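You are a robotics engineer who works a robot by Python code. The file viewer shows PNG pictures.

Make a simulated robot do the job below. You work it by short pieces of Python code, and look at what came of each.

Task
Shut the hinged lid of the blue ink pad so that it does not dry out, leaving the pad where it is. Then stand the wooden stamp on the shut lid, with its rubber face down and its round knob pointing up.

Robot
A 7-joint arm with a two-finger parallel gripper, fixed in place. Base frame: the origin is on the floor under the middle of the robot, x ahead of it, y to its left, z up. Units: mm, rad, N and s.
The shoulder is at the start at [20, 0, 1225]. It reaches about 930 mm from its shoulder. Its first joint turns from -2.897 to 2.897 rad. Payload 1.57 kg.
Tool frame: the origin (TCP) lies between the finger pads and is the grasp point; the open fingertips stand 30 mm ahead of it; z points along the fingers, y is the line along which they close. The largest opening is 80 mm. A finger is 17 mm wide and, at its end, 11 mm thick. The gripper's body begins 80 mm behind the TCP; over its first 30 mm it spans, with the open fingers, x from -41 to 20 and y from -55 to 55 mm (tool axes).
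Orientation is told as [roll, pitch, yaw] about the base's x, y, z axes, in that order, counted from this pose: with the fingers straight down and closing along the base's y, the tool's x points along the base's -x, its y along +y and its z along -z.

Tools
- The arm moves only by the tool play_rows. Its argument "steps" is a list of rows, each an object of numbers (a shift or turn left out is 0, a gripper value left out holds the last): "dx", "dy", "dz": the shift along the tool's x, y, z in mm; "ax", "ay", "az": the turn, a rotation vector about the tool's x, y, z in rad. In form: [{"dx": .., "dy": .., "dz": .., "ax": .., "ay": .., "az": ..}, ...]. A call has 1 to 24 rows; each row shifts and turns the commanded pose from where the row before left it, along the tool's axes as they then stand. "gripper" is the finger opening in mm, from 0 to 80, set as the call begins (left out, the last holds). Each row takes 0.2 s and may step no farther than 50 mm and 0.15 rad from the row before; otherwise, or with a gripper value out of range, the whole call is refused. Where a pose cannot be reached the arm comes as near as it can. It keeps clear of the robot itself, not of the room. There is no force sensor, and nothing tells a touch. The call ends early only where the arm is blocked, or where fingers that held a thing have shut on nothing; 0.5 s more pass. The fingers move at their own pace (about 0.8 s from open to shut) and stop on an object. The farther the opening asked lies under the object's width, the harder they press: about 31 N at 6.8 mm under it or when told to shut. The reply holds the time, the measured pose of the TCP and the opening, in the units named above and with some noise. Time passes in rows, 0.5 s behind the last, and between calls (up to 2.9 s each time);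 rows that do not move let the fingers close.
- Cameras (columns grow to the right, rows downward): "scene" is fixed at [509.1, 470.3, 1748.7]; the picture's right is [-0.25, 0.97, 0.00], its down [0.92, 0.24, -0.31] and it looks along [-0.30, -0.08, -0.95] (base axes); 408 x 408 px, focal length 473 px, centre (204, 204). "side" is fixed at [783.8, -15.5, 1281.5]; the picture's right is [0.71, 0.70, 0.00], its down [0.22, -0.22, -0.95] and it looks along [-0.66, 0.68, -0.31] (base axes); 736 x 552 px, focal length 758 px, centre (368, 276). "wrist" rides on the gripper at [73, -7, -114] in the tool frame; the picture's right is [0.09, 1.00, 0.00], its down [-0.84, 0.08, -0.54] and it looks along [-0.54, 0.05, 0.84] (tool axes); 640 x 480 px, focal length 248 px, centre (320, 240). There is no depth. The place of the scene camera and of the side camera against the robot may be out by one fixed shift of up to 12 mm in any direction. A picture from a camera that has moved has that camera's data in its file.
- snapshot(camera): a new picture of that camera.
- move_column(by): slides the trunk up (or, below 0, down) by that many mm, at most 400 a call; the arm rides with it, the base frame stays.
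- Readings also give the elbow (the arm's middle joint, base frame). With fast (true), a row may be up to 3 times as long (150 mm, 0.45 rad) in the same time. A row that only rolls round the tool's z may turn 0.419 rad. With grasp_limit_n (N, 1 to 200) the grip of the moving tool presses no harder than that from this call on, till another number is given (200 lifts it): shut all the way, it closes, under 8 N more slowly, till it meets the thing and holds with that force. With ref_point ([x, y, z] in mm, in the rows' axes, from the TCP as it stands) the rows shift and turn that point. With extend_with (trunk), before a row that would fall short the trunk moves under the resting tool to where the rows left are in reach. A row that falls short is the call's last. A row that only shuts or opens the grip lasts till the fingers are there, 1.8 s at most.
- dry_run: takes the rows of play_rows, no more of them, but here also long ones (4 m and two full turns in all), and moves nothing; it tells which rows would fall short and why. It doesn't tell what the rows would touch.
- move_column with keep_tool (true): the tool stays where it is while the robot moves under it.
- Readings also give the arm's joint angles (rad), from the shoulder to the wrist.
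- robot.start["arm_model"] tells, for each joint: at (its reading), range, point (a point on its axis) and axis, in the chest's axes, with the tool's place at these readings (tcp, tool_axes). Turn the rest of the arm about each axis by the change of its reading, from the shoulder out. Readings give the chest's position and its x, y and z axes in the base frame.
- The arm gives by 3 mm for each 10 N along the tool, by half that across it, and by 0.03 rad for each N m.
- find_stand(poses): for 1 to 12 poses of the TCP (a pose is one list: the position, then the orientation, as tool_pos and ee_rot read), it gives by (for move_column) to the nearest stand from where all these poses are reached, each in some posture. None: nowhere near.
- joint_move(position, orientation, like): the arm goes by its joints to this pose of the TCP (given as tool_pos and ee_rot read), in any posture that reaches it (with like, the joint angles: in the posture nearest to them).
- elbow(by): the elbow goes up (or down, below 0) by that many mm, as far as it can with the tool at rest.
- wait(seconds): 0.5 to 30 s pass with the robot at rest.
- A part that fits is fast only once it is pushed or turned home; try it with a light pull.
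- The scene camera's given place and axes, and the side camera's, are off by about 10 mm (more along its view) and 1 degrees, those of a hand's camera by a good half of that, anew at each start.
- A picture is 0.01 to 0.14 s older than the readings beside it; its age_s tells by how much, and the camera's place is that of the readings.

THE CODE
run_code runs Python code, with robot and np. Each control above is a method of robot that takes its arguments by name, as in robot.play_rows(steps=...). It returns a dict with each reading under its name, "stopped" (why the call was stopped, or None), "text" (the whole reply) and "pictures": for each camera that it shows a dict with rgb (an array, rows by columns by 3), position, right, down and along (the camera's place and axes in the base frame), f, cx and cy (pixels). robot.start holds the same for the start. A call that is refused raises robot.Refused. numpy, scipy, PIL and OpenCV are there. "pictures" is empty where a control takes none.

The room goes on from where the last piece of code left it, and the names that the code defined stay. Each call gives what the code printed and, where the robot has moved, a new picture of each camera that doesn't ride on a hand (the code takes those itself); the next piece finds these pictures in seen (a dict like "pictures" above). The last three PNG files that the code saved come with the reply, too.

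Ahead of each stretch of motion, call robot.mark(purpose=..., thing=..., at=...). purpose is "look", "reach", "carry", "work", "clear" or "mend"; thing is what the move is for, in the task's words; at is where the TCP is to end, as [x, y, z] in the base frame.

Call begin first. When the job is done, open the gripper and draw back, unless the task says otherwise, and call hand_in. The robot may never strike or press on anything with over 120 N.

Request:
begin()

```text
The code runs in /workdir/runs/start0.
time_s: 0.0
tool_pos: [24.6, 433.4, 1128.8]
ee_rot: [0.001, -0.002, 0.002]
width: 80.1
joint angles: [-1.623, 0.349, -0.073, 1.943, 0.033, 0.85, 1.532]
elbow: [14.4, 153.7, 1552.5]
trunk travel left (down, up): [-405.0, 75.0]
chest position: [1.4, -0.1, 1224.7]
chest axes: [[1.0, 0.0004, 0.0], [-0.0004, 1.0, 0.0], [0.0, 0.0, 1.0]]
at 0 s; pictures: scene, side
```

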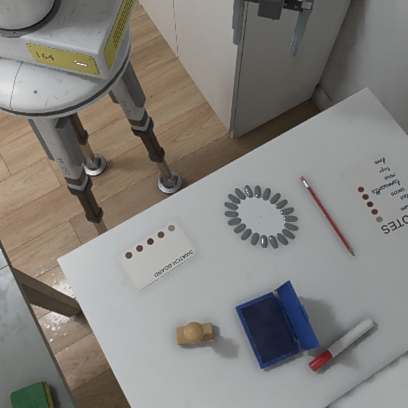

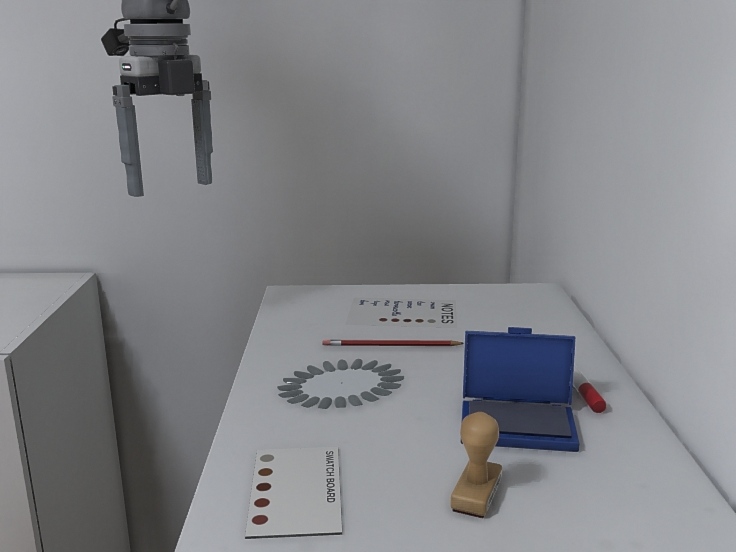

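```python
from PIL import Image
import cv2
print(robot.start.keys())
print(robot.start['arm_model'])
P=robot.start['pictures']
for k,v in P.items():
    print(k,{a:b for a,b in v.items() if a!='rgb'})
def crop(p,box,s,name):
    im=Image.fromarray(p['rgb']).crop(box)
    im=im.resize((im.width*s,im.height*s),Image.BICUBIC); im.save(name)
crop(P['scene'],(160,260,390,400),5,'a.png')
crop(P['side'],(430,310,630,530),5,'b.png')
w=robot.snapshot(camera='wrist')
W0=w['pictures']['wrist']
print({a:b for a,b in W0.items() if a!='rgb'})
Image.fromarray(W0['rgb']).save('w.png')
```

```text
dict_keys(['stopped', 'text', 'time_s', 'tool_pos', 'ee_rot', 'width', 'joint angles', 'elbow', 'trunk travel left (down, up)', 'chest position', 'chest axes', 'pictures', 'arm_model'])
{'at': [-1.62263, 0.34976, -0.07261, 1.9429, 0.03316, 0.84963, 1.53205], 'range': [[-2.86234, 2.86234], [-1.46608, 2.05949], [-2.56563, 2.56563], [0.03491, 2.56563], [-2.86234, 2.86234], [-2.00713, 2.00713], [-3.00197, 3.00197]], 'point': [[20.0, 0.0, -140.0], [20.0, 0.0, 0.0], [18.1, 37.0, 101.5], [14.4, 155.3, 326.5], [17.3, 259.6, 280.4], [23.9, 433.2, 127.8], [23.9, 433.2, 57.8]], 'axis': [[0.0, 0.0, -1.0], [-0.9987, -0.0518, 0.0], [-0.0177, 0.3422, 0.9395], [-0.9996, 0.0164, -0.0249], [0.0288, 0.7507, -0.66], [-0.9993, 0.0383, 0.0], [0.0, 0.0003, -1.0]], 'slides': [False, False, False, False, False, False, False], 'tcp': [24.0, 433.2, -97.2], 'tool_axes': [[-1.0, -0.0005, 0.0], [-0.0005, 1.0, 0.0003], [0.0, 0.0003, -1.0]]}
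scene {'position': array([ 509.1,  470.3, 1748.7]), 'right': array([-0.2482,  0.9687,  0.    ]), 'down': array([ 0.921 ,  0.236 , -0.3099]), 'along': array([-0.3002, -0.0769, -0.9508]), 'f': 473.1, 'cx': 204.0, 'cy': 204.0, 'age_s': 0.111}
wrist {'position': array([ -49.8,  425.6, 1243.1]), 'right': array([-9.250e-02,  9.957e-01, -7.000e-04]), 'down': array([0.8368, 0.0782, 0.5418]), 'along': array([ 0.5397,  0.0496, -0.8404]), 'f': 248.5, 'cx': 320.0, 'cy': 240.0, 'age_s': 0.112}
side {'position': array([ 783.8,  -15.5, 1281.5]), 'right': array([0.7149, 0.6993, 0.    ]), 'down': array([ 0.2198, -0.2247, -0.9493]), 'along': array([-0.6638,  0.6786, -0.3143]), 'f': 758.3, 'cx': 368.0, 'cy': 276.0, 'age_s': 0.103}
{'position': array([ -49.8,  425.6, 1243.1]), 'right': array([-9.250e-02,  9.957e-01, -7.000e-04]), 'down': array([0.8368, 0.0782, 0.5418]), 'along': array([ 0.5397,  0.0496, -0.8404]), 'f': 248.5, 'cx': 320.0, 'cy': 240.0, 'age_s': 0.112}
at 0 s; pictures: a.png, b.png, w.png
```

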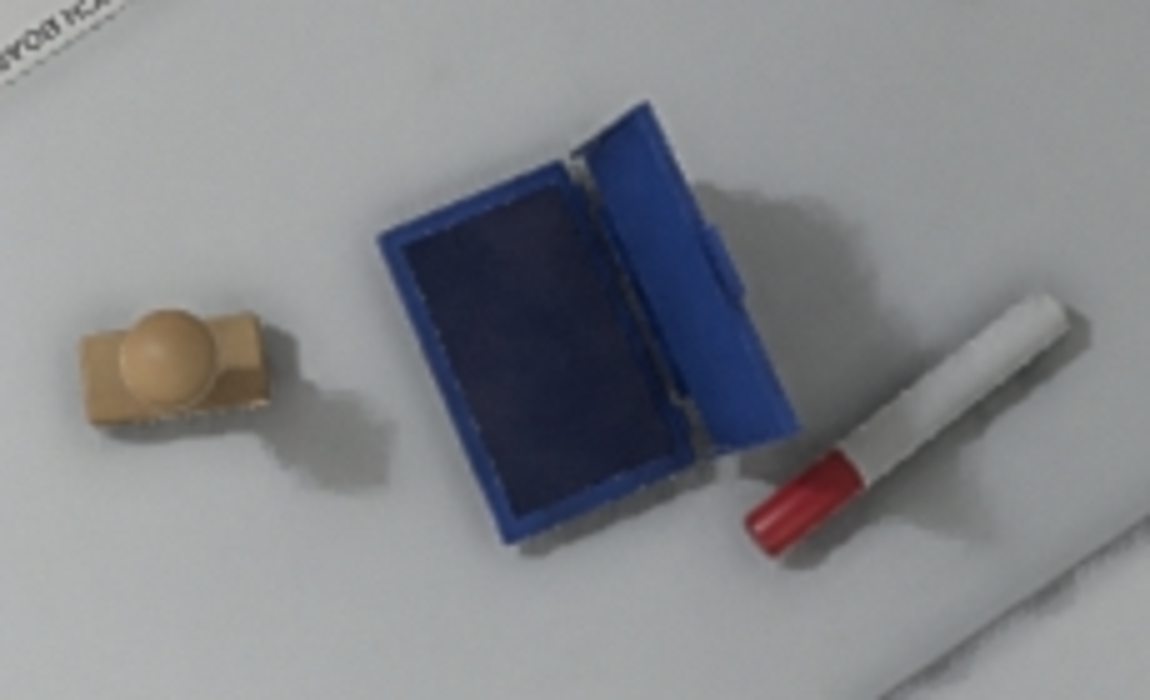

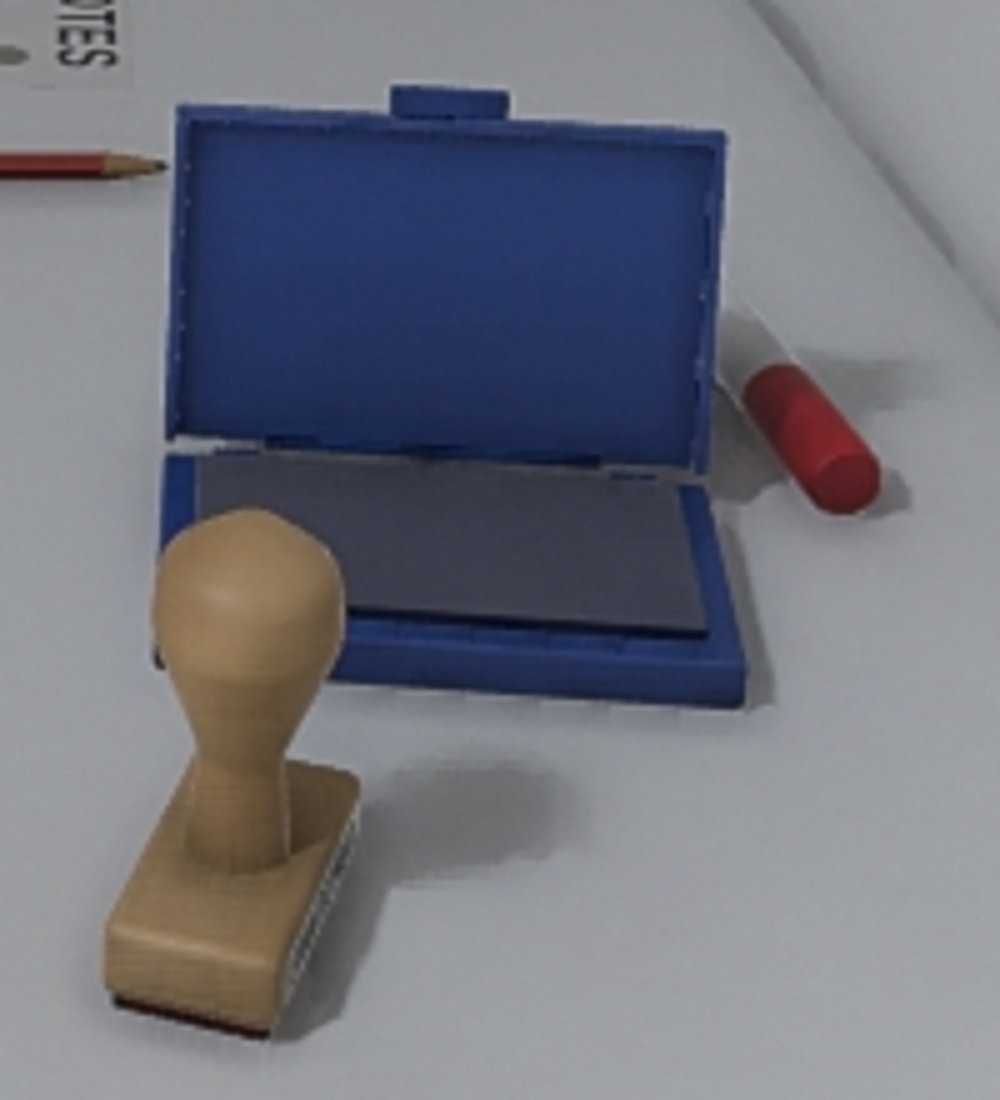

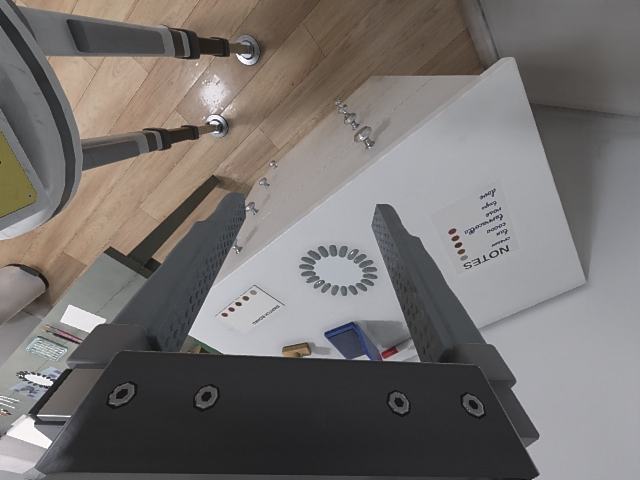

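```python
def ray(p,u,v):
    d=p['along']+(u-p['cx'])/p['f']*p['right']+(v-p['cy'])/p['f']*p['down']
    return np.array(p['position'],float),d/np.linalg.norm(d)
def tri(obs):
    A=np.zeros((3,3));b=np.zeros(3);rs=[]
    for p,u,v in obs:
        o,d=ray(p,u,v);M=np.eye(3)-np.outer(d,d);A+=M;b+=M@o;rs.append((o,M))
    x=np.linalg.solve(A,b)
    return x,[float(np.linalg.norm(M@(x-o))) for o,M in rs]
def proj(p,X):
    d=np.array(X,float)-p['position']
    return np.array([p['cx']+p['f']*(d@p['right'])/(d@p['along']),p['cy']+p['f']*(d@p['down'])/(d@p['along'])])
def onz(p,u,v,z):
    o,d=ray(p,u,v);return o+d*(z-o[2])/d[2]
S0=P['scene'];D0=P['side']
sa=lambda x,y:(160+x/5,260+y/5)
sb=lambda x,y:(430+x/5,310+y/5)
pts={'lidTL':(sa(648,101),sb(178,104)),'lidTR':(sa(802,428),sb(726,131)),
'baseFR':(sa(506,543),sb(745,672)),'baseBR':(sa(694,458),sb(706,487)),'baseBL':(sa(562,160),sb(165,455)),
'tabL':(sa(714,224),sb(391,87)),'tabR':(sa(746,292),sb(510,91)),
'knob':(sa(168,356),sb(249,600)),'cap':(sa(760,538),sb(847,484)),
'penciltip':((354,255),(463.5,343)),'eraser':((302,178),(323,343)),'corner':((368,87.5),(267,286)),'wheel':((261,216),(341,383))}
np.set_printoptions(precision=2,suppress=True)
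for k,(a,b) in pts.items():
    print(k,*tri([(S0,*a),(D0,*b)]))
crop(S0,(100,70,408,300),4,'a.png')
crop(D0,(230,270,590,552),4,'b.png')
crop(W0,(200,160,540,380),4,'w.png')
```

```text
lidTL [354.95 572.21 983.28] [4.353672200925901, 4.353672200925965]
lidTR [442.53 638.35 983.51] [4.344726417033802, 4.3447264170339395]
baseFR [496.73 564.26 913.56] [5.298492586208021, 5.298492586207888]
baseBR [455.32 619.98 915.02] [4.524564140519061, 4.524564140519378]
baseBL [368.41 556.09 913.93] [5.125842610011113, 5.125842610011135]
tabL [388.71 599.11 988.92] [4.6685838452948945, 4.668583845295039]
tabR [407.35 612.95 989.46] [4.116864136756056, 4.116864136756056]
knob [469.91 441.71 967.89] [4.303832104604591, 4.30383210460456]
cap [473.83 646.12 912.63] [5.602375786658877, 5.6023757866590325]
penciltip [267.11 686.74 907.88] [3.681109837559948, 3.6811098375599896]
eraser [142.36 567.23 906.49] [4.806562791381641, 4.806562791381463]
corner [-88.59 661.97 901.75] [4.5279845406319446, 4.527984540631899]
wheel [235.83 507.94 905.33] [4.220811798919584, 4.220811798919444]
at 0 s; pictures: a.png, b.png, w.png
```

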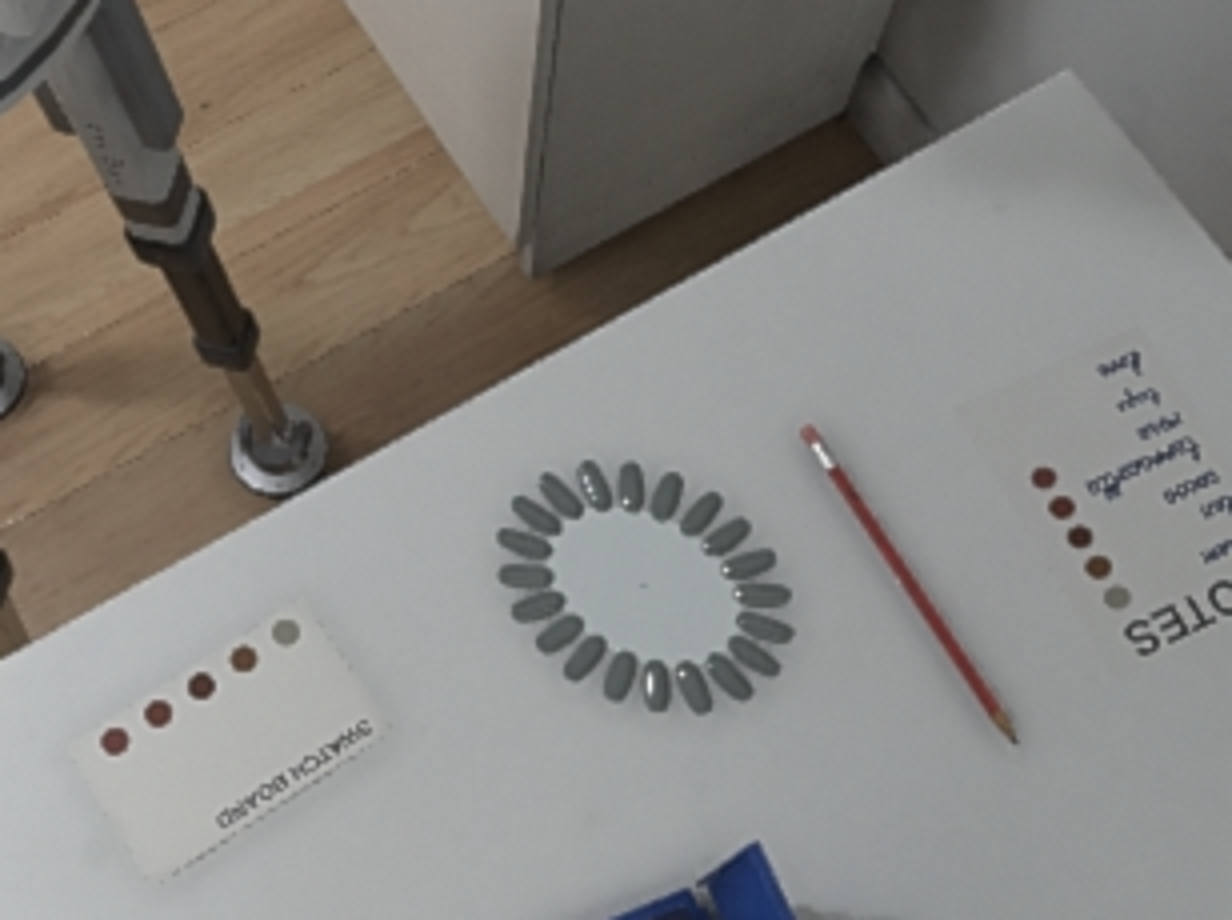

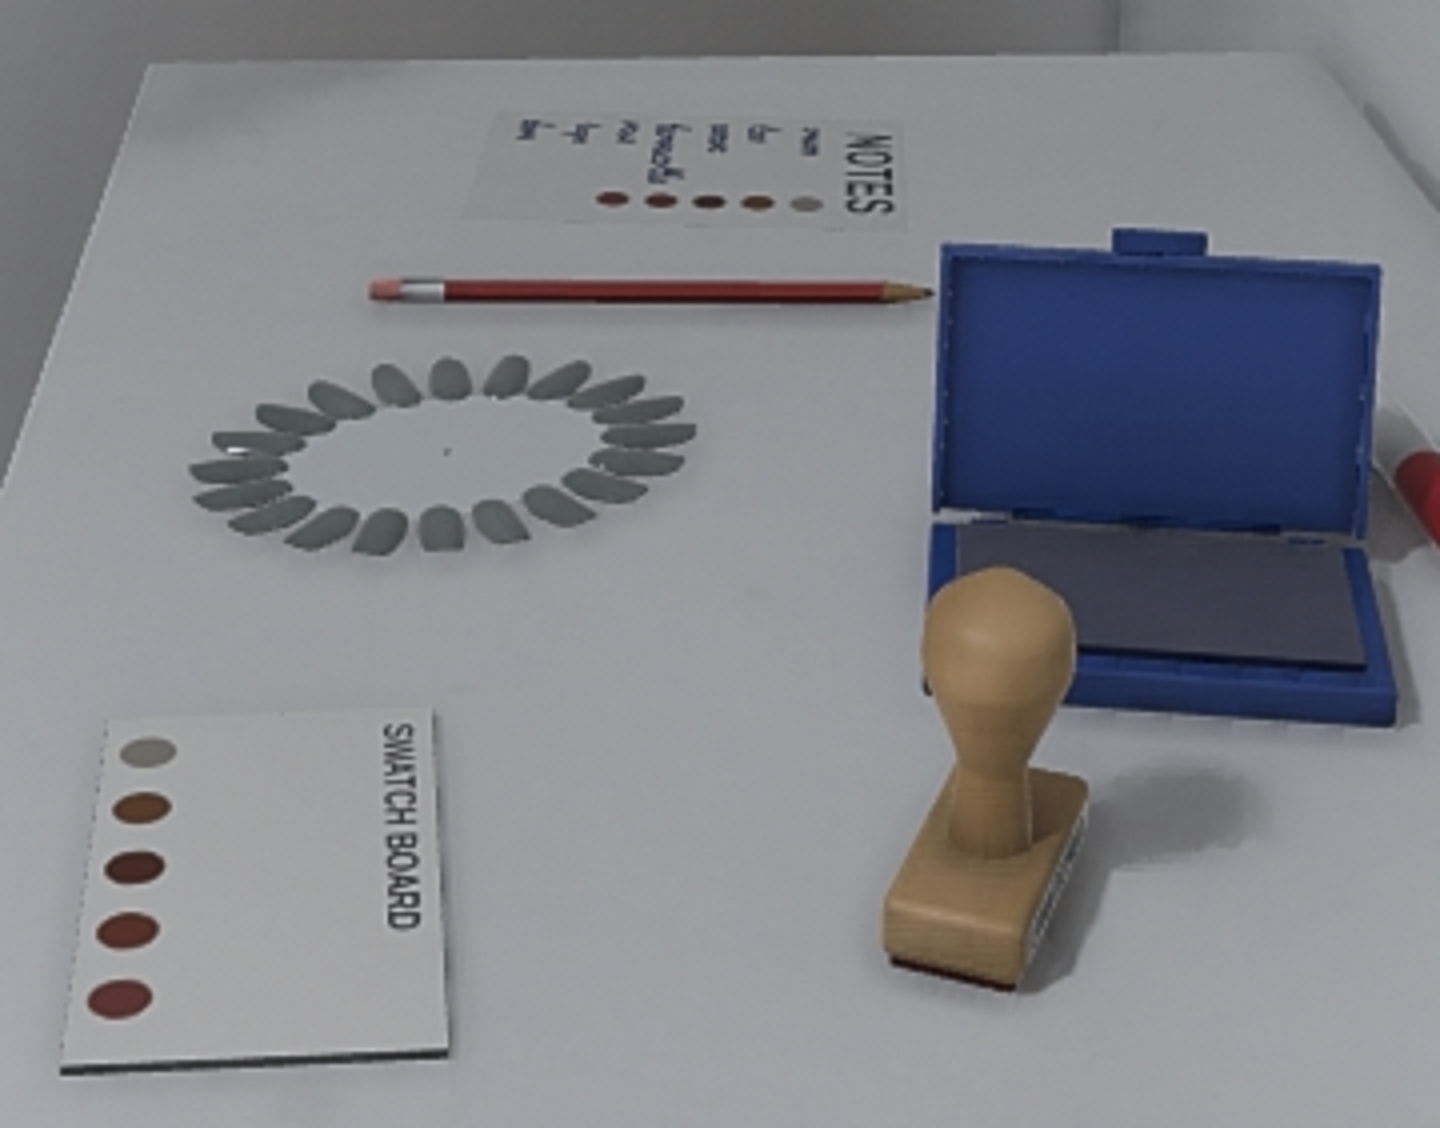

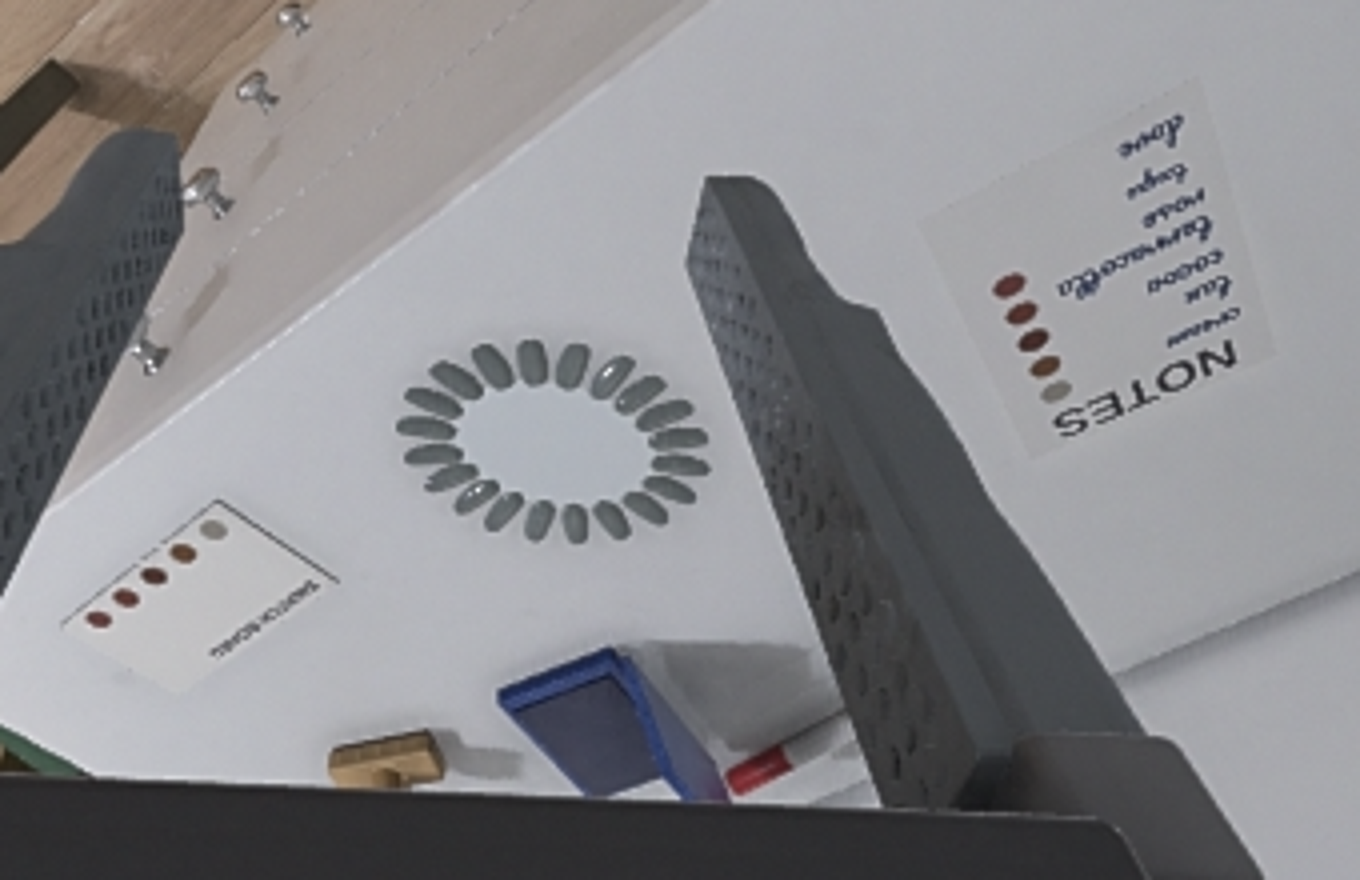

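```python
from scipy.spatial.transform import Rotation as Rot
R0=np.diag([-1.,1,-1])
def Rof(e): return Rot.from_euler('xyz',e).as_matrix()@R0
def eof(R): return Rot.from_matrix(R@R0.T).as_euler('xyz')
from PIL import ImageDraw
def cropm(p,box,s,name,marks=(),lines=()):
    im=Image.fromarray(p['rgb']).crop(box)
    im=im.resize((im.width*s,im.height*s),Image.BICUBIC); d=ImageDraw.Draw(im)
    T=lambda X:tuple((proj(p,X)-np.array(box[:2]))*s)
    for X in marks:
        u,v=T(X); d.ellipse((u-2,v-2,u+2,v+2),fill=(255,0,0))
    for a,b in lines: d.line((T(a),T(b)),fill=(0,255,0))
    im.save(name)
p0=np.array(robot.start['tool_pos']);Rs=Rof(robot.start['ee_rot'])
tips=[p0+Rs@np.array([x,y,30]) for x in(-8.5,8.5) for y in(-51,-40,40,51)]
cropm(S0,(220,0,330,70),10,'a.png',tips)
cropm(D0,(90,10,240,210),6,'b.png',tips)
cropm(W0,(190,170,440,270),5,'w.png',tips)
print(onz(S0,325,408,903),onz(S0,408,352,903),onz(D0,556,283,903),onz(D0,736,510,903))
for q in [(82,338),(258,312),(270,400),(90,424)]: print(onz(S0,*sa(*q),922))
```

```text
[535.19 682.9  903.  ] [412.96 804.97 903.  ] [216.12 980.24 903.  ] [628.57 575.79 903.  ]
[472.96 412.81 922.  ]
[449.86 468.47 922.  ]
[476.75 479.38 922.  ]
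[499.22 422.82 922.  ]
at 0 s; pictures: a.png, b.png, w.png
```

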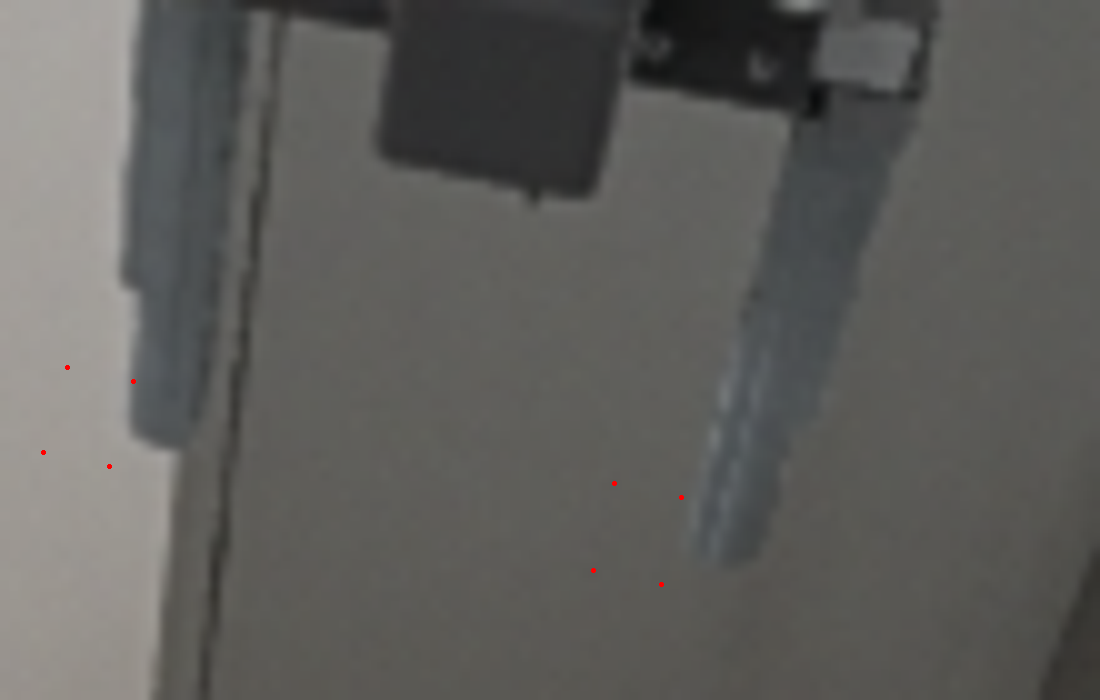

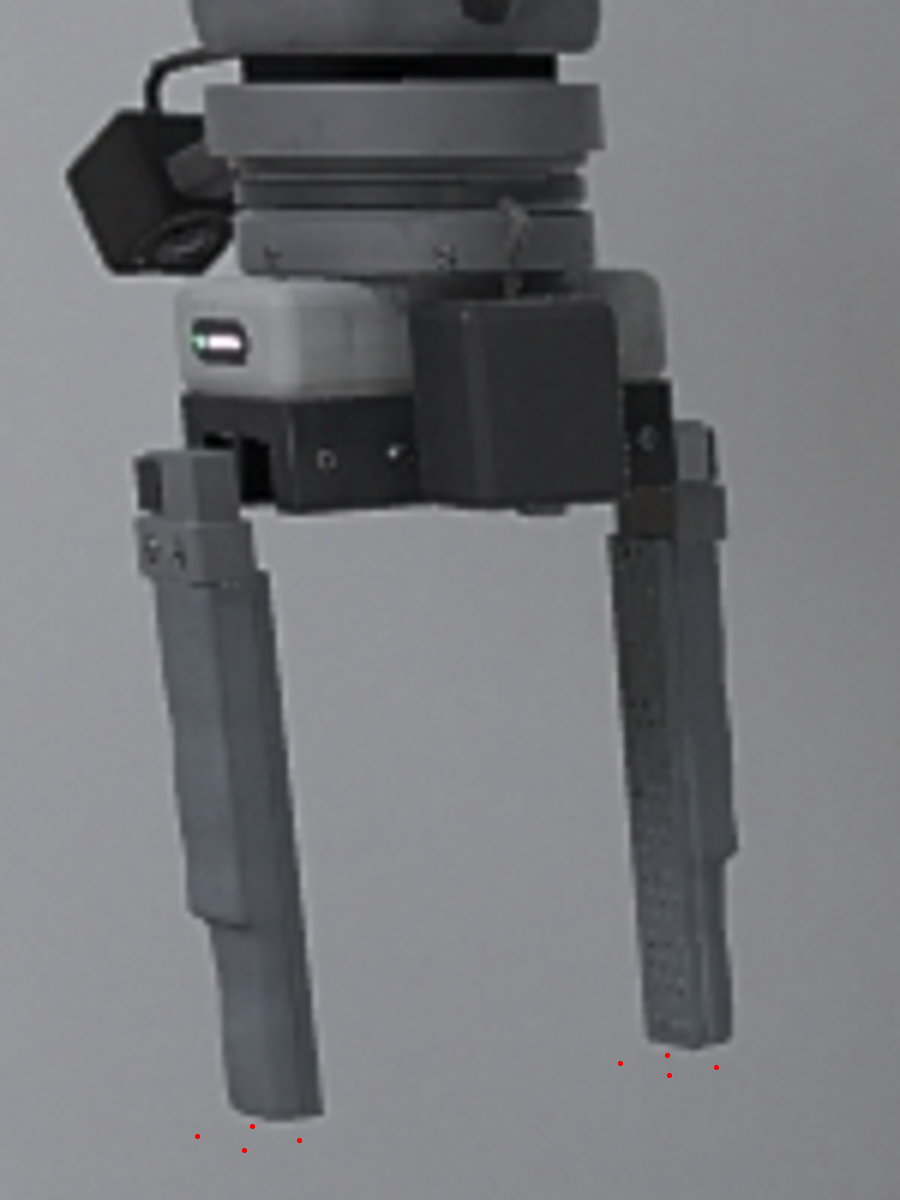

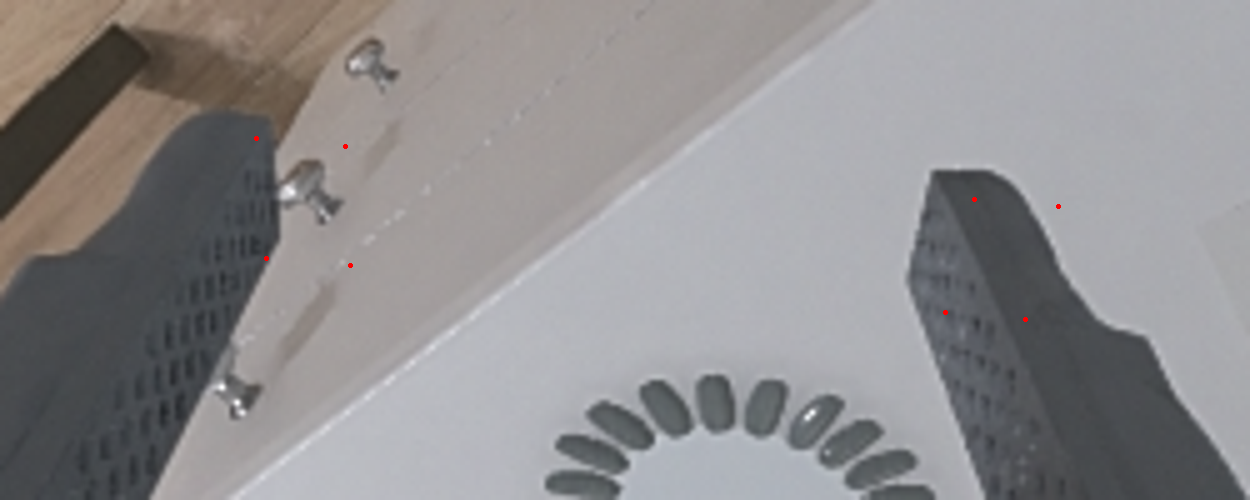

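```python
from scipy.optimize import least_squares
views={'S0':dict(kind='scene',p=S0,tp=p0,R=Rs),'D0':dict(kind='side',p=D0,tp=p0,R=Rs),'W0':dict(kind='wrist',p=W0,tp=p0,R=Rs)}
OBS=[] # view, name, u, v, sigma
def add(view,box0,s,d,sig=0.5):
    for k,(x,y) in d.items(): OBS.append((view,k,box0[0]+x/s,box0[1]+y/s,sig))
add('S0',(100,70),4,dict(s0=(115,741),s1=(158,713),s2=(201,686),s3=(244,659),s4=(286,632),n0=(1044,477),n1=(1062,507),n2=(1080,537),n3=(1098,567),n4=(1117,597),wheel=(644,586),corner=(1068,69),ptip=(1017,744),eraser=(806,428)),0.4)
add('D0',(230,270),4,dict(s0=(120,999),s1=(128,931),s2=(135,868),s3=(142,808),s4=(148,752),n0=(613,199),n1=(661,200),n2=(709,201.5),n3=(758,203),n4=(806,204),wheel=(447,452),corner=(149,65),ptip=(935,293),eraser=(369,290)),0.4)
add('W0',(200,160),4,dict(s0=(98,619),s1=(125,598),s2=(154,576),s3=(183,553),s4=(213,529),n0=(1009,285),n1=(1021,313),n2=(1033,340),n3=(1045,366),n4=(1056,391)),0.4)
add('S0',(160,260),5,dict(lidTL=(648,101),lidTR=(802,428),baseFR=(506,543),baseBR=(694,458),baseBL=(562,160),baseFL=(377,238),tabL=(714,224),tabR=(746,292),knob=(168,356)),0.8)
add('D0',(430,310),5,dict(lidTL=(178,104),lidTR=(726,131),baseFR=(745,672),baseBR=(706,487),baseBL=(165,455),tabL=(391,87),tabR=(510,91),knob=(249,600)),0.8)
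add('W0',(200,160),4,dict(baseFL=(498,703)),1.0)
# fingertip end-face centres (tool frame)
TOBS=[('S0',(0,-45,30),220+16.2,0+42.0,2),('S0',(0,45,30),220+73.0,53.5,2),('D0',(0,-45,30),90+278/6,10+1112/6,1.5),('D0',(0,45,30),90+690/6,10+1042/6,1.5),
('W0',(8.5,-40,30),190+270/5,170+118/5,3),('W0',(-8.5,-40,30),190+279/5,170+238/5,3),('W0',(8.5,40,30),190+933/5,170+171/5,3),('W0',(-8.5,40,30),190+906/5,170+282/5,3)]
PLANE={**{f'n{i}':'t' for i in range(5)},'corner':'t',**{f's{i}':'s' for i in range(5)}}
def corr(view,c):
    v=views[view] if isinstance(view,str) else view
    p=v['p'];q=c[v['kind']]
    if v['kind']=='wrist':
        dt=v['R']@q[:3];dR=Rot.from_rotvec(v['R']@q[3:6]).as_matrix()
    else: dt=q[:3];dR=Rot.from_rotvec(q[3:6]).as_matrix()
    o=dict(p);o['position']=p['position']+dt
    for k in('right','down','along'):o[k]=dR@p[k]
    o['f']=p['f']*(1+q[6])
    return o
def BA(verbose=True,fs=0.003):
    names=sorted({o[1] for o in OBS if sum(q[1]==o[1] for q in OBS)>1})
    X0=np.array([tri([(views[o[0]]['p'],o[2],o[3]) for o in OBS if o[1]==n])[0] for n in names])
    wv=[k for k,v in views.items() if v['kind']=='wrist']
    def un(x):
        c=dict(scene=x[:7],side=x[7:14],wrist=x[14:21]);pl=dict(t=x[21],s=x[22])
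        e=x[23:23+6*len(wv)].reshape(-1,6)
        X=dict(zip(names,x[23+6*len(wv):].reshape(-1,3)))
        cams={k:corr(k,c) for k in views}
        for k,ee in zip(wv,e):
            dR=Rot.from_rotvec(ee[3:]).as_matrix();cams[k]['position']=cams[k]['position']+ee[:3]
            for a in('right','down','along'):cams[k][a]=dR@cams[k][a]
        return c,pl,e,X,cams
    def res(x):
        c,pl,e,X,cams=un(x);r=[]
        for v,n,u,w,s in OBS:
            if n in X: r+=list((proj(cams[v],X[n])-(u,w))/s)
        for v,t,u,w,s in TOBS: r+=list((proj(cams[v],views[v]['tp']+views[v]['R']@np.array(t))-(u,w))/s)
        for n,k in PLANE.items():
            if n in X: r.append((X[n][2]-pl[k])/0.3)
        for k,(a,b) in dict(scene=(10,.012),side=(10,.012),wrist=(5,.008)).items():
            r+=list(c[k][:3]/a)+list(c[k][3:6]/b)+[c[k][6]/fs]
        r+=list((e/np.array([.6]*3+[.002]*3)).ravel())
        return np.array(r)
    x0=np.r_[np.zeros(21),903,905,np.zeros(6*len(wv)),X0.ravel()]
    s=least_squares(res,x0,x_scale='jac',loss='soft_l1',f_scale=2)
    c,pl,e,X,cams=un(s.x)
    sd=np.sqrt(np.diag(np.linalg.inv(s.jac.T@s.jac)))
    if verbose:
        print('cost',s.cost,len(s.fun),pl,sd[21])
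        for k in c:print(k,c[k][:3],np.degrees(c[k][3:6]),c[k][6])
        for n,q in zip(names,sd[23+6*len(wv):].reshape(-1,3)):print(n,X[n],q,[(o[0],np.round(proj(cams[o[0]],X[n])-o[2:4],1).tolist()) for o in OBS if o[1]==n])
        for v,t,u,w,s_ in TOBS: print(v,t,proj(cams[v],views[v]['tp']+views[v]['R']@np.array(t))-(u,w))
    return c,pl,X,cams
C,PL,X,CAM=BA()
```

```text
cost 6.2060669618707305 166 {'t': np.float64(901.5836943564648), 's': np.float64(904.7881396556356)} 2.674598521185653
scene [ -2.15  -6.07 -11.6 ] [-0.57  0.24  0.1 ] 0.0009514779451254635
side [ 3.17 -4.51 -3.82] [-0.37  0.22  0.1 ] 8.074269281638862e-05
wrist [-3.4   6.06  1.36] [-0.52 -0.23 -0.1 ] -0.0001337636009461709
baseBL [367.37 542.78 910.43] [3.33 2.79 2.7 ] [('S0', [-0.2, -0.5]), ('D0', [0.3, 0.0])]
baseBR [454.   606.14 910.71] [3.9  3.35 2.86] [('S0', [0.0, 0.2]), ('D0', [-0.1, -0.0])]
baseFL [409.92 487.41 910.13] [3.68 2.7  3.59] [('S0', [0.0, 0.0]), ('W0', [-0.0, -0.0])]
baseFR [494.73 550.96 909.22] [4.14 3.28 2.81] [('S0', [-0.1, -0.5]), ('D0', [0.3, 0.0])]
corner [-82.76 644.45 901.57] [2.84 2.67 2.68] [('S0', [-0.0, 0.0]), ('D0', [-0.0, -0.1])]
eraser [142.7  552.27 905.34] [2.13 2.04 2.42] [('S0', [-0.1, -0.2]), ('D0', [0.1, 0.0])]
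knob [468.55 430.52 963.84] [3.9  2.79 2.36] [('S0', [0.1, 0.2]), ('D0', [-0.1, -0.0])]
lidTL [354.6  559.44 979.36] [3.2  2.71 2.3 ] [('S0', [0.0, 0.0]), ('D0', [-0.0, -0.0])]
lidTR [441.6  624.87 978.66] [3.8  3.33 2.52] [('S0', [0.1, 0.3]), ('D0', [-0.2, -0.0])]
n0 [138.51 665.52 901.58] [2.22 2.61 2.67] [('S0', [0.1, 0.1]), ('D0', [-0.1, -0.0]), ('W0', [0.0, -0.0])]
n1 [151.05 675.69 901.6 ] [2.29 2.7  2.67] [('S0', [-0.0, 0.0]), ('D0', [-0.0, 0.1]), ('W0', [0.1, 0.0])]
n2 [163.53 685.86 901.59] [2.36 2.79 2.68] [('S0', [-0.0, -0.0]), ('D0', [0.0, 0.0]), ('W0', [0.0, 0.0])]
n3 [176.04 696.17 901.57] [2.43 2.89 2.69] [('S0', [0.1, 0.0]), ('D0', [-0.0, -0.0]), ('W0', [-0.1, 0.0])]
n4 [188.33 706.38 901.59] [2.51 2.99 2.7 ] [('S0', [-0.0, 0.0]), ('D0', [0.0, 0.0]), ('W0', [0.0, -0.0])]
ptip [268.48 671.98 904.3 ] [2.79 2.94 2.74] [('S0', [0.0, 0.0]), ('D0', [-0.0, -0.0])]
s0 [367.08 281.6  904.83] [3.34 2.47 2.39] [('S0', [0.1, -0.1]), ('D0', [0.0, 0.1]), ('W0', [0.0, 0.0])]
s1 [350.27 296.65 904.84] [3.21 2.37 2.38] [('S0', [0.1, 0.1]), ('D0', [-0.1, 0.0]), ('W0', [0.1, -0.0])]
s2 [333.45 311.73 904.77] [3.07 2.27 2.36] [('S0', [0.0, 0.0]), ('D0', [0.0, -0.0]), ('W0', [-0.1, -0.0])]
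s3 [316.5  326.94 904.76] [2.94 2.17 2.35] [('S0', [-0.0, 0.0]), ('D0', [0.0, -0.0]), ('W0', [-0.0, 0.0])]
s4 [299.52 341.99 904.75] [2.8  2.08 2.34] [('S0', [-0.0, 0.0]), ('D0', [-0.0, -0.0]), ('W0', [0.0, 0.1])]
tabL [388.04 586.06 984.59] [3.42 2.95 2.35] [('S0', [-0.1, -0.2]), ('D0', [0.1, 0.0])]
tabR [406.77 599.83 984.94] [3.55 3.08 2.39] [('S0', [0.1, 0.4]), ('D0', [-0.3, -0.0])]
wheel [237.07 495.21 903.2 ] [2.42 1.99 2.36] [('S0', [-0.1, -0.1]), ('D0', [0.1, 0.0])]
S0 (0, -45, 30) [0.68 0.2 ]
S0 (0, 45, 30) [-0.8  0.2]
D0 (0, -45, 30) [ 0.17 -0.01]
D0 (0, 45, 30) [ 0.1  -0.45]
W0 (8.5, -40, 30) [ 1.76 -0.67]
W0 (-8.5, -40, 30) [ 1.78 -0.02]
W0 (8.5, 40, 30) [-1.86 -0.55]
W0 (-8.5, 40, 30) [-1.87  0.63]
at 0 s; pictures: none, as the robot has not moved
```

```python
from scipy.interpolate import PchipInterpolator, CubicSpline
cmd=dict(p=p0.copy(),R=Rs.copy())
def rows_for(poses,start=None):
    p,R=(cmd['p'],cmd['R']) if start is None else start
    rows=[]
    for q,Q in poses:
        d=R.T@(q-p);a=Rot.from_matrix(R.T@Q).as_rotvec()
        rows.append(dict(zip(('dx','dy','dz','ax','ay','az'),map(float,np.r_[d,a]))));p,R=q,Q
    return rows
def ease(n): 
    t=np.arange(1,n+1)/n;return 3*t**2-2*t**3
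def bez(ctrl,R1,n):
    ctrl=np.array([cmd['p']]+list(ctrl),float)
    def B(t):
        c=ctrl
        while len(c)>1:c=c[:-1]*(1-t)+c[1:]*t
        return c[0]
    ts=np.linspace(0,1,400);pp=np.array([B(t) for t in ts]);L=np.r_[0,np.cumsum(np.linalg.norm(np.diff(pp,axis=0),axis=1))]
    rv=Rot.from_matrix(R1@cmd['R'].T).as_rotvec()
    return [(B(np.interp(s*L[-1],L,ts)),Rot.from_rotvec(rv*s).as_matrix()@cmd['R']) for s in ease(n)]
def play(poses,**k):
    global last
    last=robot.play_rows(steps=rows_for(poses),**k)
    cmd['p'],cmd['R']=poses[-1][0].copy(),poses[-1][1].copy()
    print('stopped',last['stopped'],'pos',last['tool_pos'],'cmd',cmd['p'],'rot',last['ee_rot'],'w',last['width'],'q',last['joint angles'],list(last['pictures']))
    return last
def snap(cam,name):
    r=robot.snapshot(camera=cam)
    rr=r if 'tool_pos' in r else last
    views[name]=dict(kind=cam,p=r['pictures'][cam],tp=np.array(rr['tool_pos']),R=Rof(rr['ee_rot']))
    return views[name]['p']
yaw=np.radians(36.5);h=np.array([np.cos(yaw),np.sin(yaw),0]);fw=np.array([np.sin(yaw),-np.cos(yaw),0]);up=np.array([0,0,1.])
H=(X['baseBL']+X['baseBR'])/2
print(H,((X['tabL']+X['tabR'])/2-H)@fw,((X['lidTL']+X['lidTR'])/2-H)@fw)
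pre=H-48*fw;pre[2]=1040
Rp=Rof([0,0,yaw])
path=bez([pre+np.array([-40,-20,70]),pre],Rp,15)
print(pre,[round(np.linalg.norm([r['dx'],r['dy'],r['dz']])) for r in rows_for(path)])
more=[(pre-45*up,Rp),(H+45*fw+40*up,Rp),(np.array([468,430,1040.]),Rp),(np.array([468,430,965.]),Rp)]
print(robot.dry_run(steps=rows_for(path+more))['text'])
```

```text
[410.68 574.46 910.57] -22.75904424618061 -21.710228345821903
[ 382.13  613.04 1040.  ] [5, 15, 23, 30, 35, 39, 41, 42, 41, 39, 35, 30, 23, 15, 5]
would fall short: row 14, 15, 16 (row 14: the arm is stretched; short by 8.0 mm and 0.017 rad; another posture of the arm reaches the last pose; with extend_with the robot looks for a place from which the rows are in reach)
at 0 s; pictures: scene, side
```

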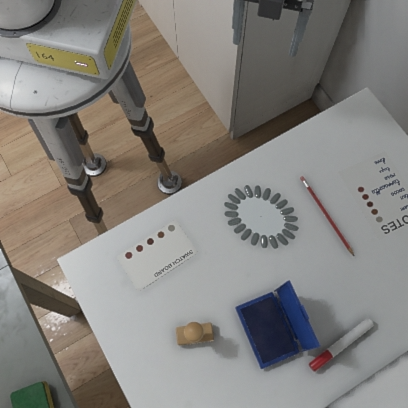

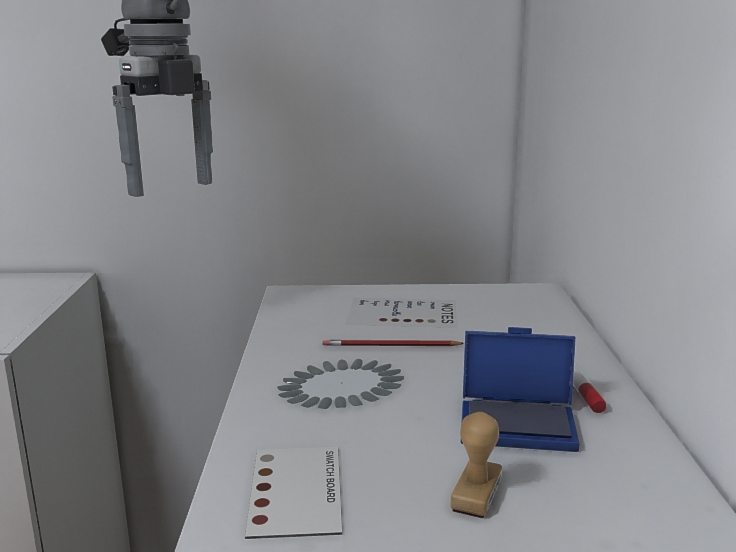

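```python
Rp=Rof([0,-0.26,yaw])
path=bez([pre+np.array([-40,-20,70]),pre],Rp,15)
more=[(pre-45*up,Rp),(H+45*fw+40*up,Rp),(np.array([468,430,1040.]),Rp),(np.array([468,430,965.]),Rp),(np.array([431,547,985.]),Rp)]
print(robot.dry_run(steps=rows_for(path+more))['text'])
```

```text
every row is in reach
at 0 s; pictures: scene, side
```

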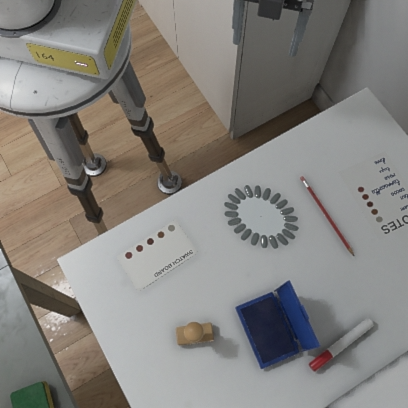

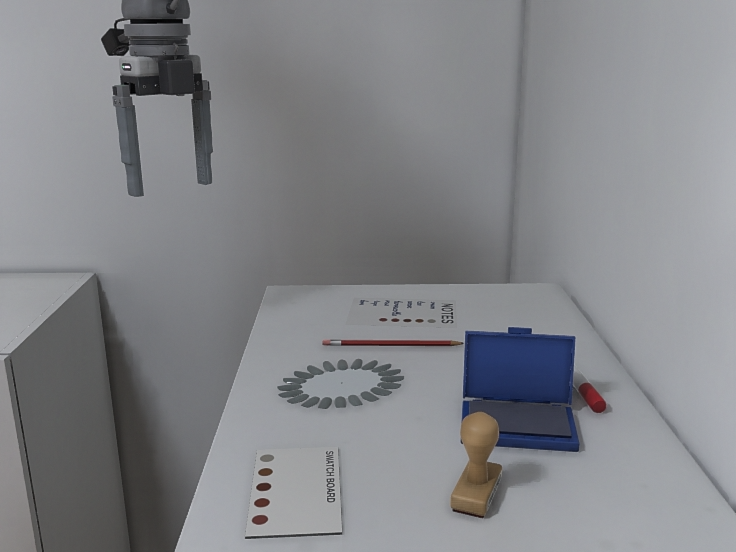

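```python
pre=H-51*fw;pre[2]=1040
path=bez([pre+np.array([-40,-20,70]),pre],Rp,15)
robot.mark(purpose='reach',thing='hinged lid of the blue ink pad',at=(pre-42*up).tolist())
play(path,gripper=0)
W1=snap('wrist','W1');S1=snap('scene','S1');D1=snap('side','D1')
crop(W1,(0,0,640,480),2,'w.png')
```

```text
stopped None pos [380.2, 615.8, 1038.9] cmd [ 380.35  615.45 1040.  ] rot [0.005, -0.256, 0.634] w 0.3 q [-1.073, 1.093, 0.003, 0.888, -0.136, 0.93, 0.51] []
at 4 s; pictures: scene, side, w.png
```

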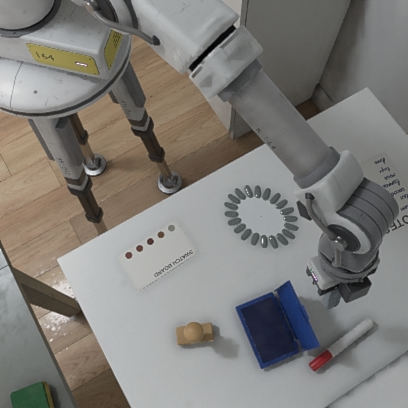

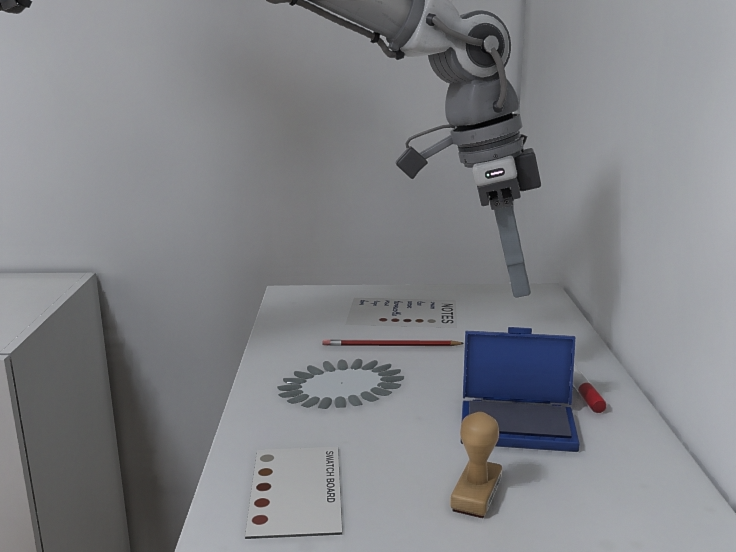

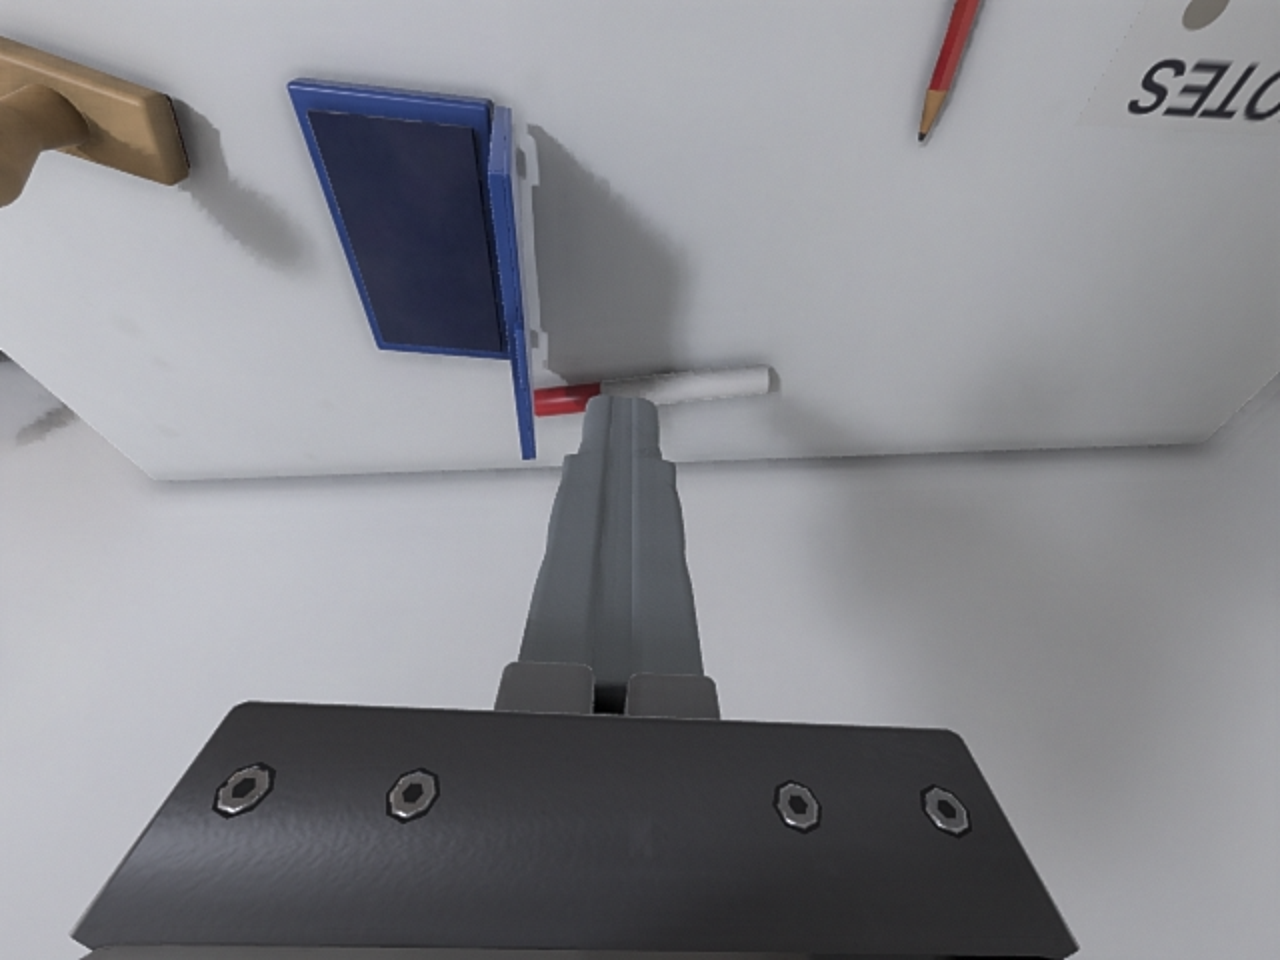

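```python
def tipsof(v,w=0): return [views[v]['tp']+views[v]['R']@np.array([x,y,30]) for x in(-8.5,8.5) for y in(-11-w/2,-w/2,w/2,11+w/2)]
cropm(corr('W1',C),(130,20,350,240),5,'w.png',list(X.values())+tipsof('W1'))
cropm(corr('D1',C),(450,240,600,400),7,'b.png',list(X.values())+tipsof('D1'))
cropm(corr('S1',C),(260,250,380,360),8,'a.png',list(X.values())+tipsof('S1'))
```

```text
at 4 s; pictures: w.png, b.png, a.png
```

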